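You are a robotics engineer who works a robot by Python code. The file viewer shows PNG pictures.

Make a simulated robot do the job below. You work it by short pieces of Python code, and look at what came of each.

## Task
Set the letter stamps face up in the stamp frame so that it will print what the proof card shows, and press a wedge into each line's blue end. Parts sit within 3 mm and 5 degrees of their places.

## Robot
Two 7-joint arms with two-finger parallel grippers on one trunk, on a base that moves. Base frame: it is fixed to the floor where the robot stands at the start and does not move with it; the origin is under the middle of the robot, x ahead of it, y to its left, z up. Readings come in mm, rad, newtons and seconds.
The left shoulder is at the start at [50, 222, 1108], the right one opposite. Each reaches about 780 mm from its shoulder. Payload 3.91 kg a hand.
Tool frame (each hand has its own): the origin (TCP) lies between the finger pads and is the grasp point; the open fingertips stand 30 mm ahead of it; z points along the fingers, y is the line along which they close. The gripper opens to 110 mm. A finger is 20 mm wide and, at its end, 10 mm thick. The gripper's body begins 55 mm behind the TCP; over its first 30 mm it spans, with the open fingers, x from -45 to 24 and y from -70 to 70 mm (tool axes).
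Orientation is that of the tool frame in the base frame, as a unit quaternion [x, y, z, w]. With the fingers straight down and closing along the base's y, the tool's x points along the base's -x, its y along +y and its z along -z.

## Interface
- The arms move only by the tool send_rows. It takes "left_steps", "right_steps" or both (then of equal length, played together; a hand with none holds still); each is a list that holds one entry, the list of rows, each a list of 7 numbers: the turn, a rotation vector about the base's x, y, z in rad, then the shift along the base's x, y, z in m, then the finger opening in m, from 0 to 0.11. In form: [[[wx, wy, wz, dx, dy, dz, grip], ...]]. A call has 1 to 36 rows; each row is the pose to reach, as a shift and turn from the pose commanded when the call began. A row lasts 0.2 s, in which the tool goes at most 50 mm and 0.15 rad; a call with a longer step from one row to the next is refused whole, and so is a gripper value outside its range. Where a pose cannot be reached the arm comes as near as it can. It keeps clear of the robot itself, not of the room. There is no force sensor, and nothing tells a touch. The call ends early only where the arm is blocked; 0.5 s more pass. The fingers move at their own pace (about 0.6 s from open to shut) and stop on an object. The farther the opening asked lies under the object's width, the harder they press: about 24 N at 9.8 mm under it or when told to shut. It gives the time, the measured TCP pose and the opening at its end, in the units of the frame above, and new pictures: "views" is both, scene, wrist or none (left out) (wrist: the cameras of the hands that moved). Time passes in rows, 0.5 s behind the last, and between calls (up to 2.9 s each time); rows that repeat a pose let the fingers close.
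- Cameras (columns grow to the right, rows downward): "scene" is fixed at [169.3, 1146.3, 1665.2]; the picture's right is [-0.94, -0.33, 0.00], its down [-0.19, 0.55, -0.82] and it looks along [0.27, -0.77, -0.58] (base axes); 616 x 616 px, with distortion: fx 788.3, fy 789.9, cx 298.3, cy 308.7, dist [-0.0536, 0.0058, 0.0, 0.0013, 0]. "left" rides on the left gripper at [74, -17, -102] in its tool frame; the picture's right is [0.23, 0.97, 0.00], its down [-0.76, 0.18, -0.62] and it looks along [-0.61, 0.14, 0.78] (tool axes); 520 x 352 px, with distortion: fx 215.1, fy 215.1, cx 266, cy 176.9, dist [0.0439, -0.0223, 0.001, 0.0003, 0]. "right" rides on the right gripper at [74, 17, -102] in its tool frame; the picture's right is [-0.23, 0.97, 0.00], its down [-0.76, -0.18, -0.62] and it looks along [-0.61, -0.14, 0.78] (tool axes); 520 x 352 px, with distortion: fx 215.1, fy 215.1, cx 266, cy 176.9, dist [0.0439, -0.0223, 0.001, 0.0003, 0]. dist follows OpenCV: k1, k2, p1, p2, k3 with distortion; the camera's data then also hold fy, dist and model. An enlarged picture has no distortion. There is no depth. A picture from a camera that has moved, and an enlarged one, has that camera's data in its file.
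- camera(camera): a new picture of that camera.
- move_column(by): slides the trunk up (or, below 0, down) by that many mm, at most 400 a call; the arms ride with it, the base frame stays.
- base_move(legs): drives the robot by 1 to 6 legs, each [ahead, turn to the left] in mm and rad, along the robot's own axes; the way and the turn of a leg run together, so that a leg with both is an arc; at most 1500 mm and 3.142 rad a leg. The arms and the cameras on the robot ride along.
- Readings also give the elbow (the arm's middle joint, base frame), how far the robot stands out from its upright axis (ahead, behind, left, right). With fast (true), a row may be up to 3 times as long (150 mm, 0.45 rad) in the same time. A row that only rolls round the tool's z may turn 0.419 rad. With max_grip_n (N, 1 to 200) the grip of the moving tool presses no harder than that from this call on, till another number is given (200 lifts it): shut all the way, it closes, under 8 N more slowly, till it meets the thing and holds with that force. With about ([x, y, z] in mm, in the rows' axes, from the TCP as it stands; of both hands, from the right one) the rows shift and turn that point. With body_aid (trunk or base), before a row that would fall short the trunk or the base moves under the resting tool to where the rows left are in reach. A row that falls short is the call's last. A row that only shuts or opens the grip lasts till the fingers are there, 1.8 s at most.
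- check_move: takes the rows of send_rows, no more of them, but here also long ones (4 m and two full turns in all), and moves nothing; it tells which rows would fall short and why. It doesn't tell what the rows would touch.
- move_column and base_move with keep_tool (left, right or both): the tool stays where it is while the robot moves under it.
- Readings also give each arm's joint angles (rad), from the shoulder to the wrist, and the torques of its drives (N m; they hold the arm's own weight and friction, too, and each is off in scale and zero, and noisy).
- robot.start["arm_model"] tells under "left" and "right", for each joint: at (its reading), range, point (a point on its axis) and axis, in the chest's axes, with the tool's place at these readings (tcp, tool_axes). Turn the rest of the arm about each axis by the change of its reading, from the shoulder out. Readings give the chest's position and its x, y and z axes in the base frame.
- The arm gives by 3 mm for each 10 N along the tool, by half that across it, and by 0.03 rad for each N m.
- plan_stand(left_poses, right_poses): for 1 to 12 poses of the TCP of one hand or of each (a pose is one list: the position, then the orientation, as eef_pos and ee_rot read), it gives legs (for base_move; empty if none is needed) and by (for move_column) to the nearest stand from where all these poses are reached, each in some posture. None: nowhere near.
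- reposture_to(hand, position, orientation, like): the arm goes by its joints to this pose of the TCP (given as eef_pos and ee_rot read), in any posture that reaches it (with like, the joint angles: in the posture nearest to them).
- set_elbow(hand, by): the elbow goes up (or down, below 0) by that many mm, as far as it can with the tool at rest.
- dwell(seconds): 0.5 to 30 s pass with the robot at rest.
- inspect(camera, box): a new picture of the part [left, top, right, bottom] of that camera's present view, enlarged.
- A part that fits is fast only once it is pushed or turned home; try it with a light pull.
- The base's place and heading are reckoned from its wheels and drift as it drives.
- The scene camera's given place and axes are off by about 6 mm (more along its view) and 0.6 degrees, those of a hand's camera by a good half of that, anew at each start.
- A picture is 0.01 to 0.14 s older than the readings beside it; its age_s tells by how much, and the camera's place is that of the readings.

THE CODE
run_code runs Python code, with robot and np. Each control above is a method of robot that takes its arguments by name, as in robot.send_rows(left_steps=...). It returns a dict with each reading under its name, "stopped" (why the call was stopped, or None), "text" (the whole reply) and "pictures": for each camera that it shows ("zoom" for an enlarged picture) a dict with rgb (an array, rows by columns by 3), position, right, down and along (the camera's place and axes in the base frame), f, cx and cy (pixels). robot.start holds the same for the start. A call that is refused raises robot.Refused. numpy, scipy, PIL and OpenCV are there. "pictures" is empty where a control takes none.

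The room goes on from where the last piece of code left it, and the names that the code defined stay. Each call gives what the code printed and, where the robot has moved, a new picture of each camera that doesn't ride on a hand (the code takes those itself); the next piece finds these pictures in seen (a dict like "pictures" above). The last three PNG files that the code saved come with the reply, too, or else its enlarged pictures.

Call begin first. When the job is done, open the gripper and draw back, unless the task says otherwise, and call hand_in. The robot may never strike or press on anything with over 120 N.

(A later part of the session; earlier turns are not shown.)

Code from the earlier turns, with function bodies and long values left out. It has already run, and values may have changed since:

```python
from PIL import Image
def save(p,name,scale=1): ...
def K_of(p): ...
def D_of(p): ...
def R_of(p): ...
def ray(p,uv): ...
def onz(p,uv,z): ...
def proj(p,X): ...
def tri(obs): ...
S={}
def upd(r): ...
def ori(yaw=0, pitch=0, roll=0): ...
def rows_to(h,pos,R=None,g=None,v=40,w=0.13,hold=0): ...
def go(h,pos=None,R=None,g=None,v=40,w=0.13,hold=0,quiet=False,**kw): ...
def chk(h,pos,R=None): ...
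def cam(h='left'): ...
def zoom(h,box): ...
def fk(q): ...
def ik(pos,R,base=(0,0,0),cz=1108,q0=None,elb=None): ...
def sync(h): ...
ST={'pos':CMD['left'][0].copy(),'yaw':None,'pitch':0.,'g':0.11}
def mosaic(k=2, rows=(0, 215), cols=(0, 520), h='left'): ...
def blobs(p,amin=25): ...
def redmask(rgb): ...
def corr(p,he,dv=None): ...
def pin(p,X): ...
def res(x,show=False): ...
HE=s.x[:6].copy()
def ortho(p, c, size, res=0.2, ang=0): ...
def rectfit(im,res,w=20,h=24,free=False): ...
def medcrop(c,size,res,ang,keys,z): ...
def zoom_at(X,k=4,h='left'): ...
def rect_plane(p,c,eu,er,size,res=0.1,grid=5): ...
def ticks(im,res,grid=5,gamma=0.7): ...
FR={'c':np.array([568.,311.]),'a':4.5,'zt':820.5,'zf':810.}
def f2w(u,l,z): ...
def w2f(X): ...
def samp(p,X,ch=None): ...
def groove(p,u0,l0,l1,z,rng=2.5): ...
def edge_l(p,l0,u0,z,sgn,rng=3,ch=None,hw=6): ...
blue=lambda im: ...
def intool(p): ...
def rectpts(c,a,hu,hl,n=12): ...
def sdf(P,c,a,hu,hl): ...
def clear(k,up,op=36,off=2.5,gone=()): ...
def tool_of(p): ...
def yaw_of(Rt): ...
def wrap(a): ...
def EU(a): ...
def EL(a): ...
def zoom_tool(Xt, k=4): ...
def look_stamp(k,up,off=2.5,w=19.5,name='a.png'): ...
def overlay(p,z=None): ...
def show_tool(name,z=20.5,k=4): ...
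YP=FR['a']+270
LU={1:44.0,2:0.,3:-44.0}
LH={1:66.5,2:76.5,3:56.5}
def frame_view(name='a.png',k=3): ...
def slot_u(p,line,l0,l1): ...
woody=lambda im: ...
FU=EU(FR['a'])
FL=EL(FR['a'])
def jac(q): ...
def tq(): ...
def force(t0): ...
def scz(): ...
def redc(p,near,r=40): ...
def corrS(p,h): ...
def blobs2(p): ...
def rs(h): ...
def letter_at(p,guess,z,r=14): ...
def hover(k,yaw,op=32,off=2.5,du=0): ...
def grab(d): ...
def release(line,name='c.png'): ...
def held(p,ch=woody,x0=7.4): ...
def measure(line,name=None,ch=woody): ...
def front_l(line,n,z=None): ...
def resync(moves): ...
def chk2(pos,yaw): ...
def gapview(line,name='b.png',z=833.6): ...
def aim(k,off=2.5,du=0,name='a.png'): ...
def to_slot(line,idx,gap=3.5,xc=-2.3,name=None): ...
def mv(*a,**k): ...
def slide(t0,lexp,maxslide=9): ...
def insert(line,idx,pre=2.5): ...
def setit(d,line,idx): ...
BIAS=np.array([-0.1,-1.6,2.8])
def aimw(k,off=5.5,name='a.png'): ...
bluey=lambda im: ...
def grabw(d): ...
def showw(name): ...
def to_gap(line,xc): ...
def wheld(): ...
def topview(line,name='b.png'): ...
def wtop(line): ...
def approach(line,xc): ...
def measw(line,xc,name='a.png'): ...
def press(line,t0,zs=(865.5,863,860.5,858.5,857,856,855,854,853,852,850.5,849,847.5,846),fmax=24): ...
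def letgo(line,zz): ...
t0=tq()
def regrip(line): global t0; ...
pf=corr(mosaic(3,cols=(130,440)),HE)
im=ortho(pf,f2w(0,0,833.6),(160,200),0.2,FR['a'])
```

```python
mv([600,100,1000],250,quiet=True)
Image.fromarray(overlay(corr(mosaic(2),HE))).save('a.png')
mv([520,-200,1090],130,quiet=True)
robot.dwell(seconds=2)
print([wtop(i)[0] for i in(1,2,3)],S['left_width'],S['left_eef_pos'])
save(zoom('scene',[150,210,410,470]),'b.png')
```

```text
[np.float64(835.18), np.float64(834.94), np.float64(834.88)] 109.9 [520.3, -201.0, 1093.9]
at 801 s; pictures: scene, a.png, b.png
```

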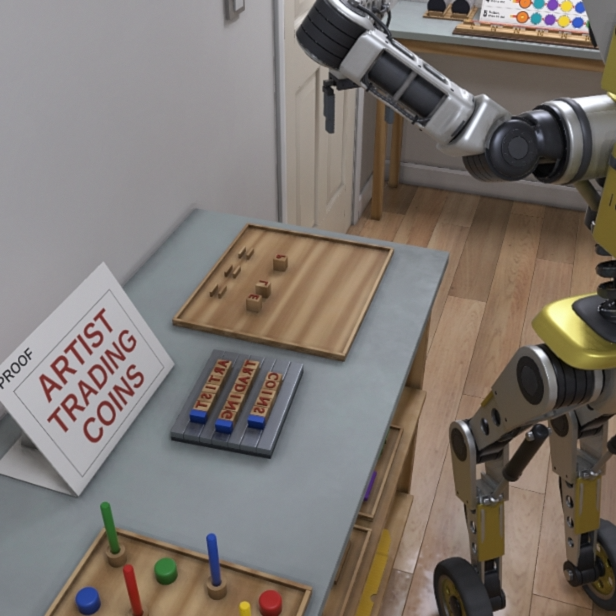

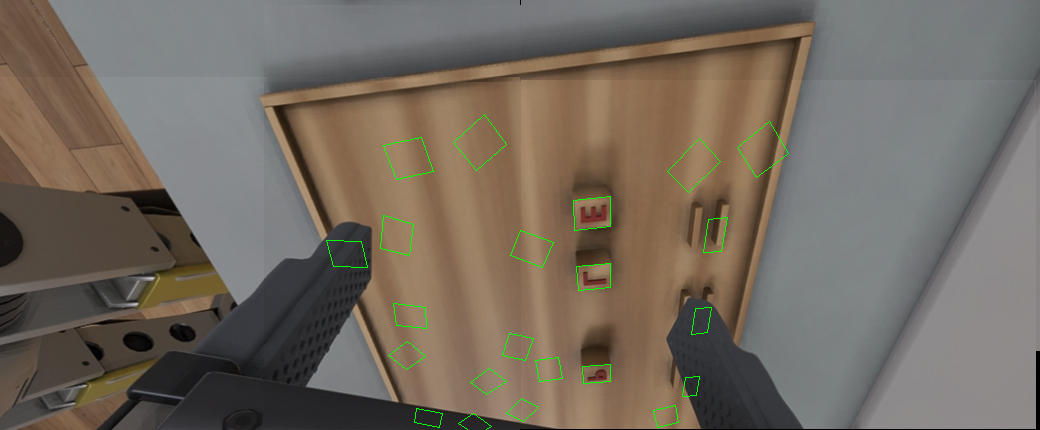

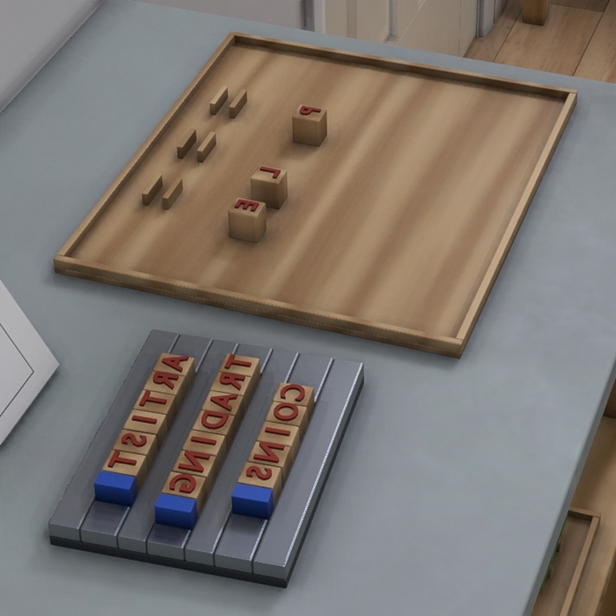

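Request:
hand_in()

```text
Handed in.
```

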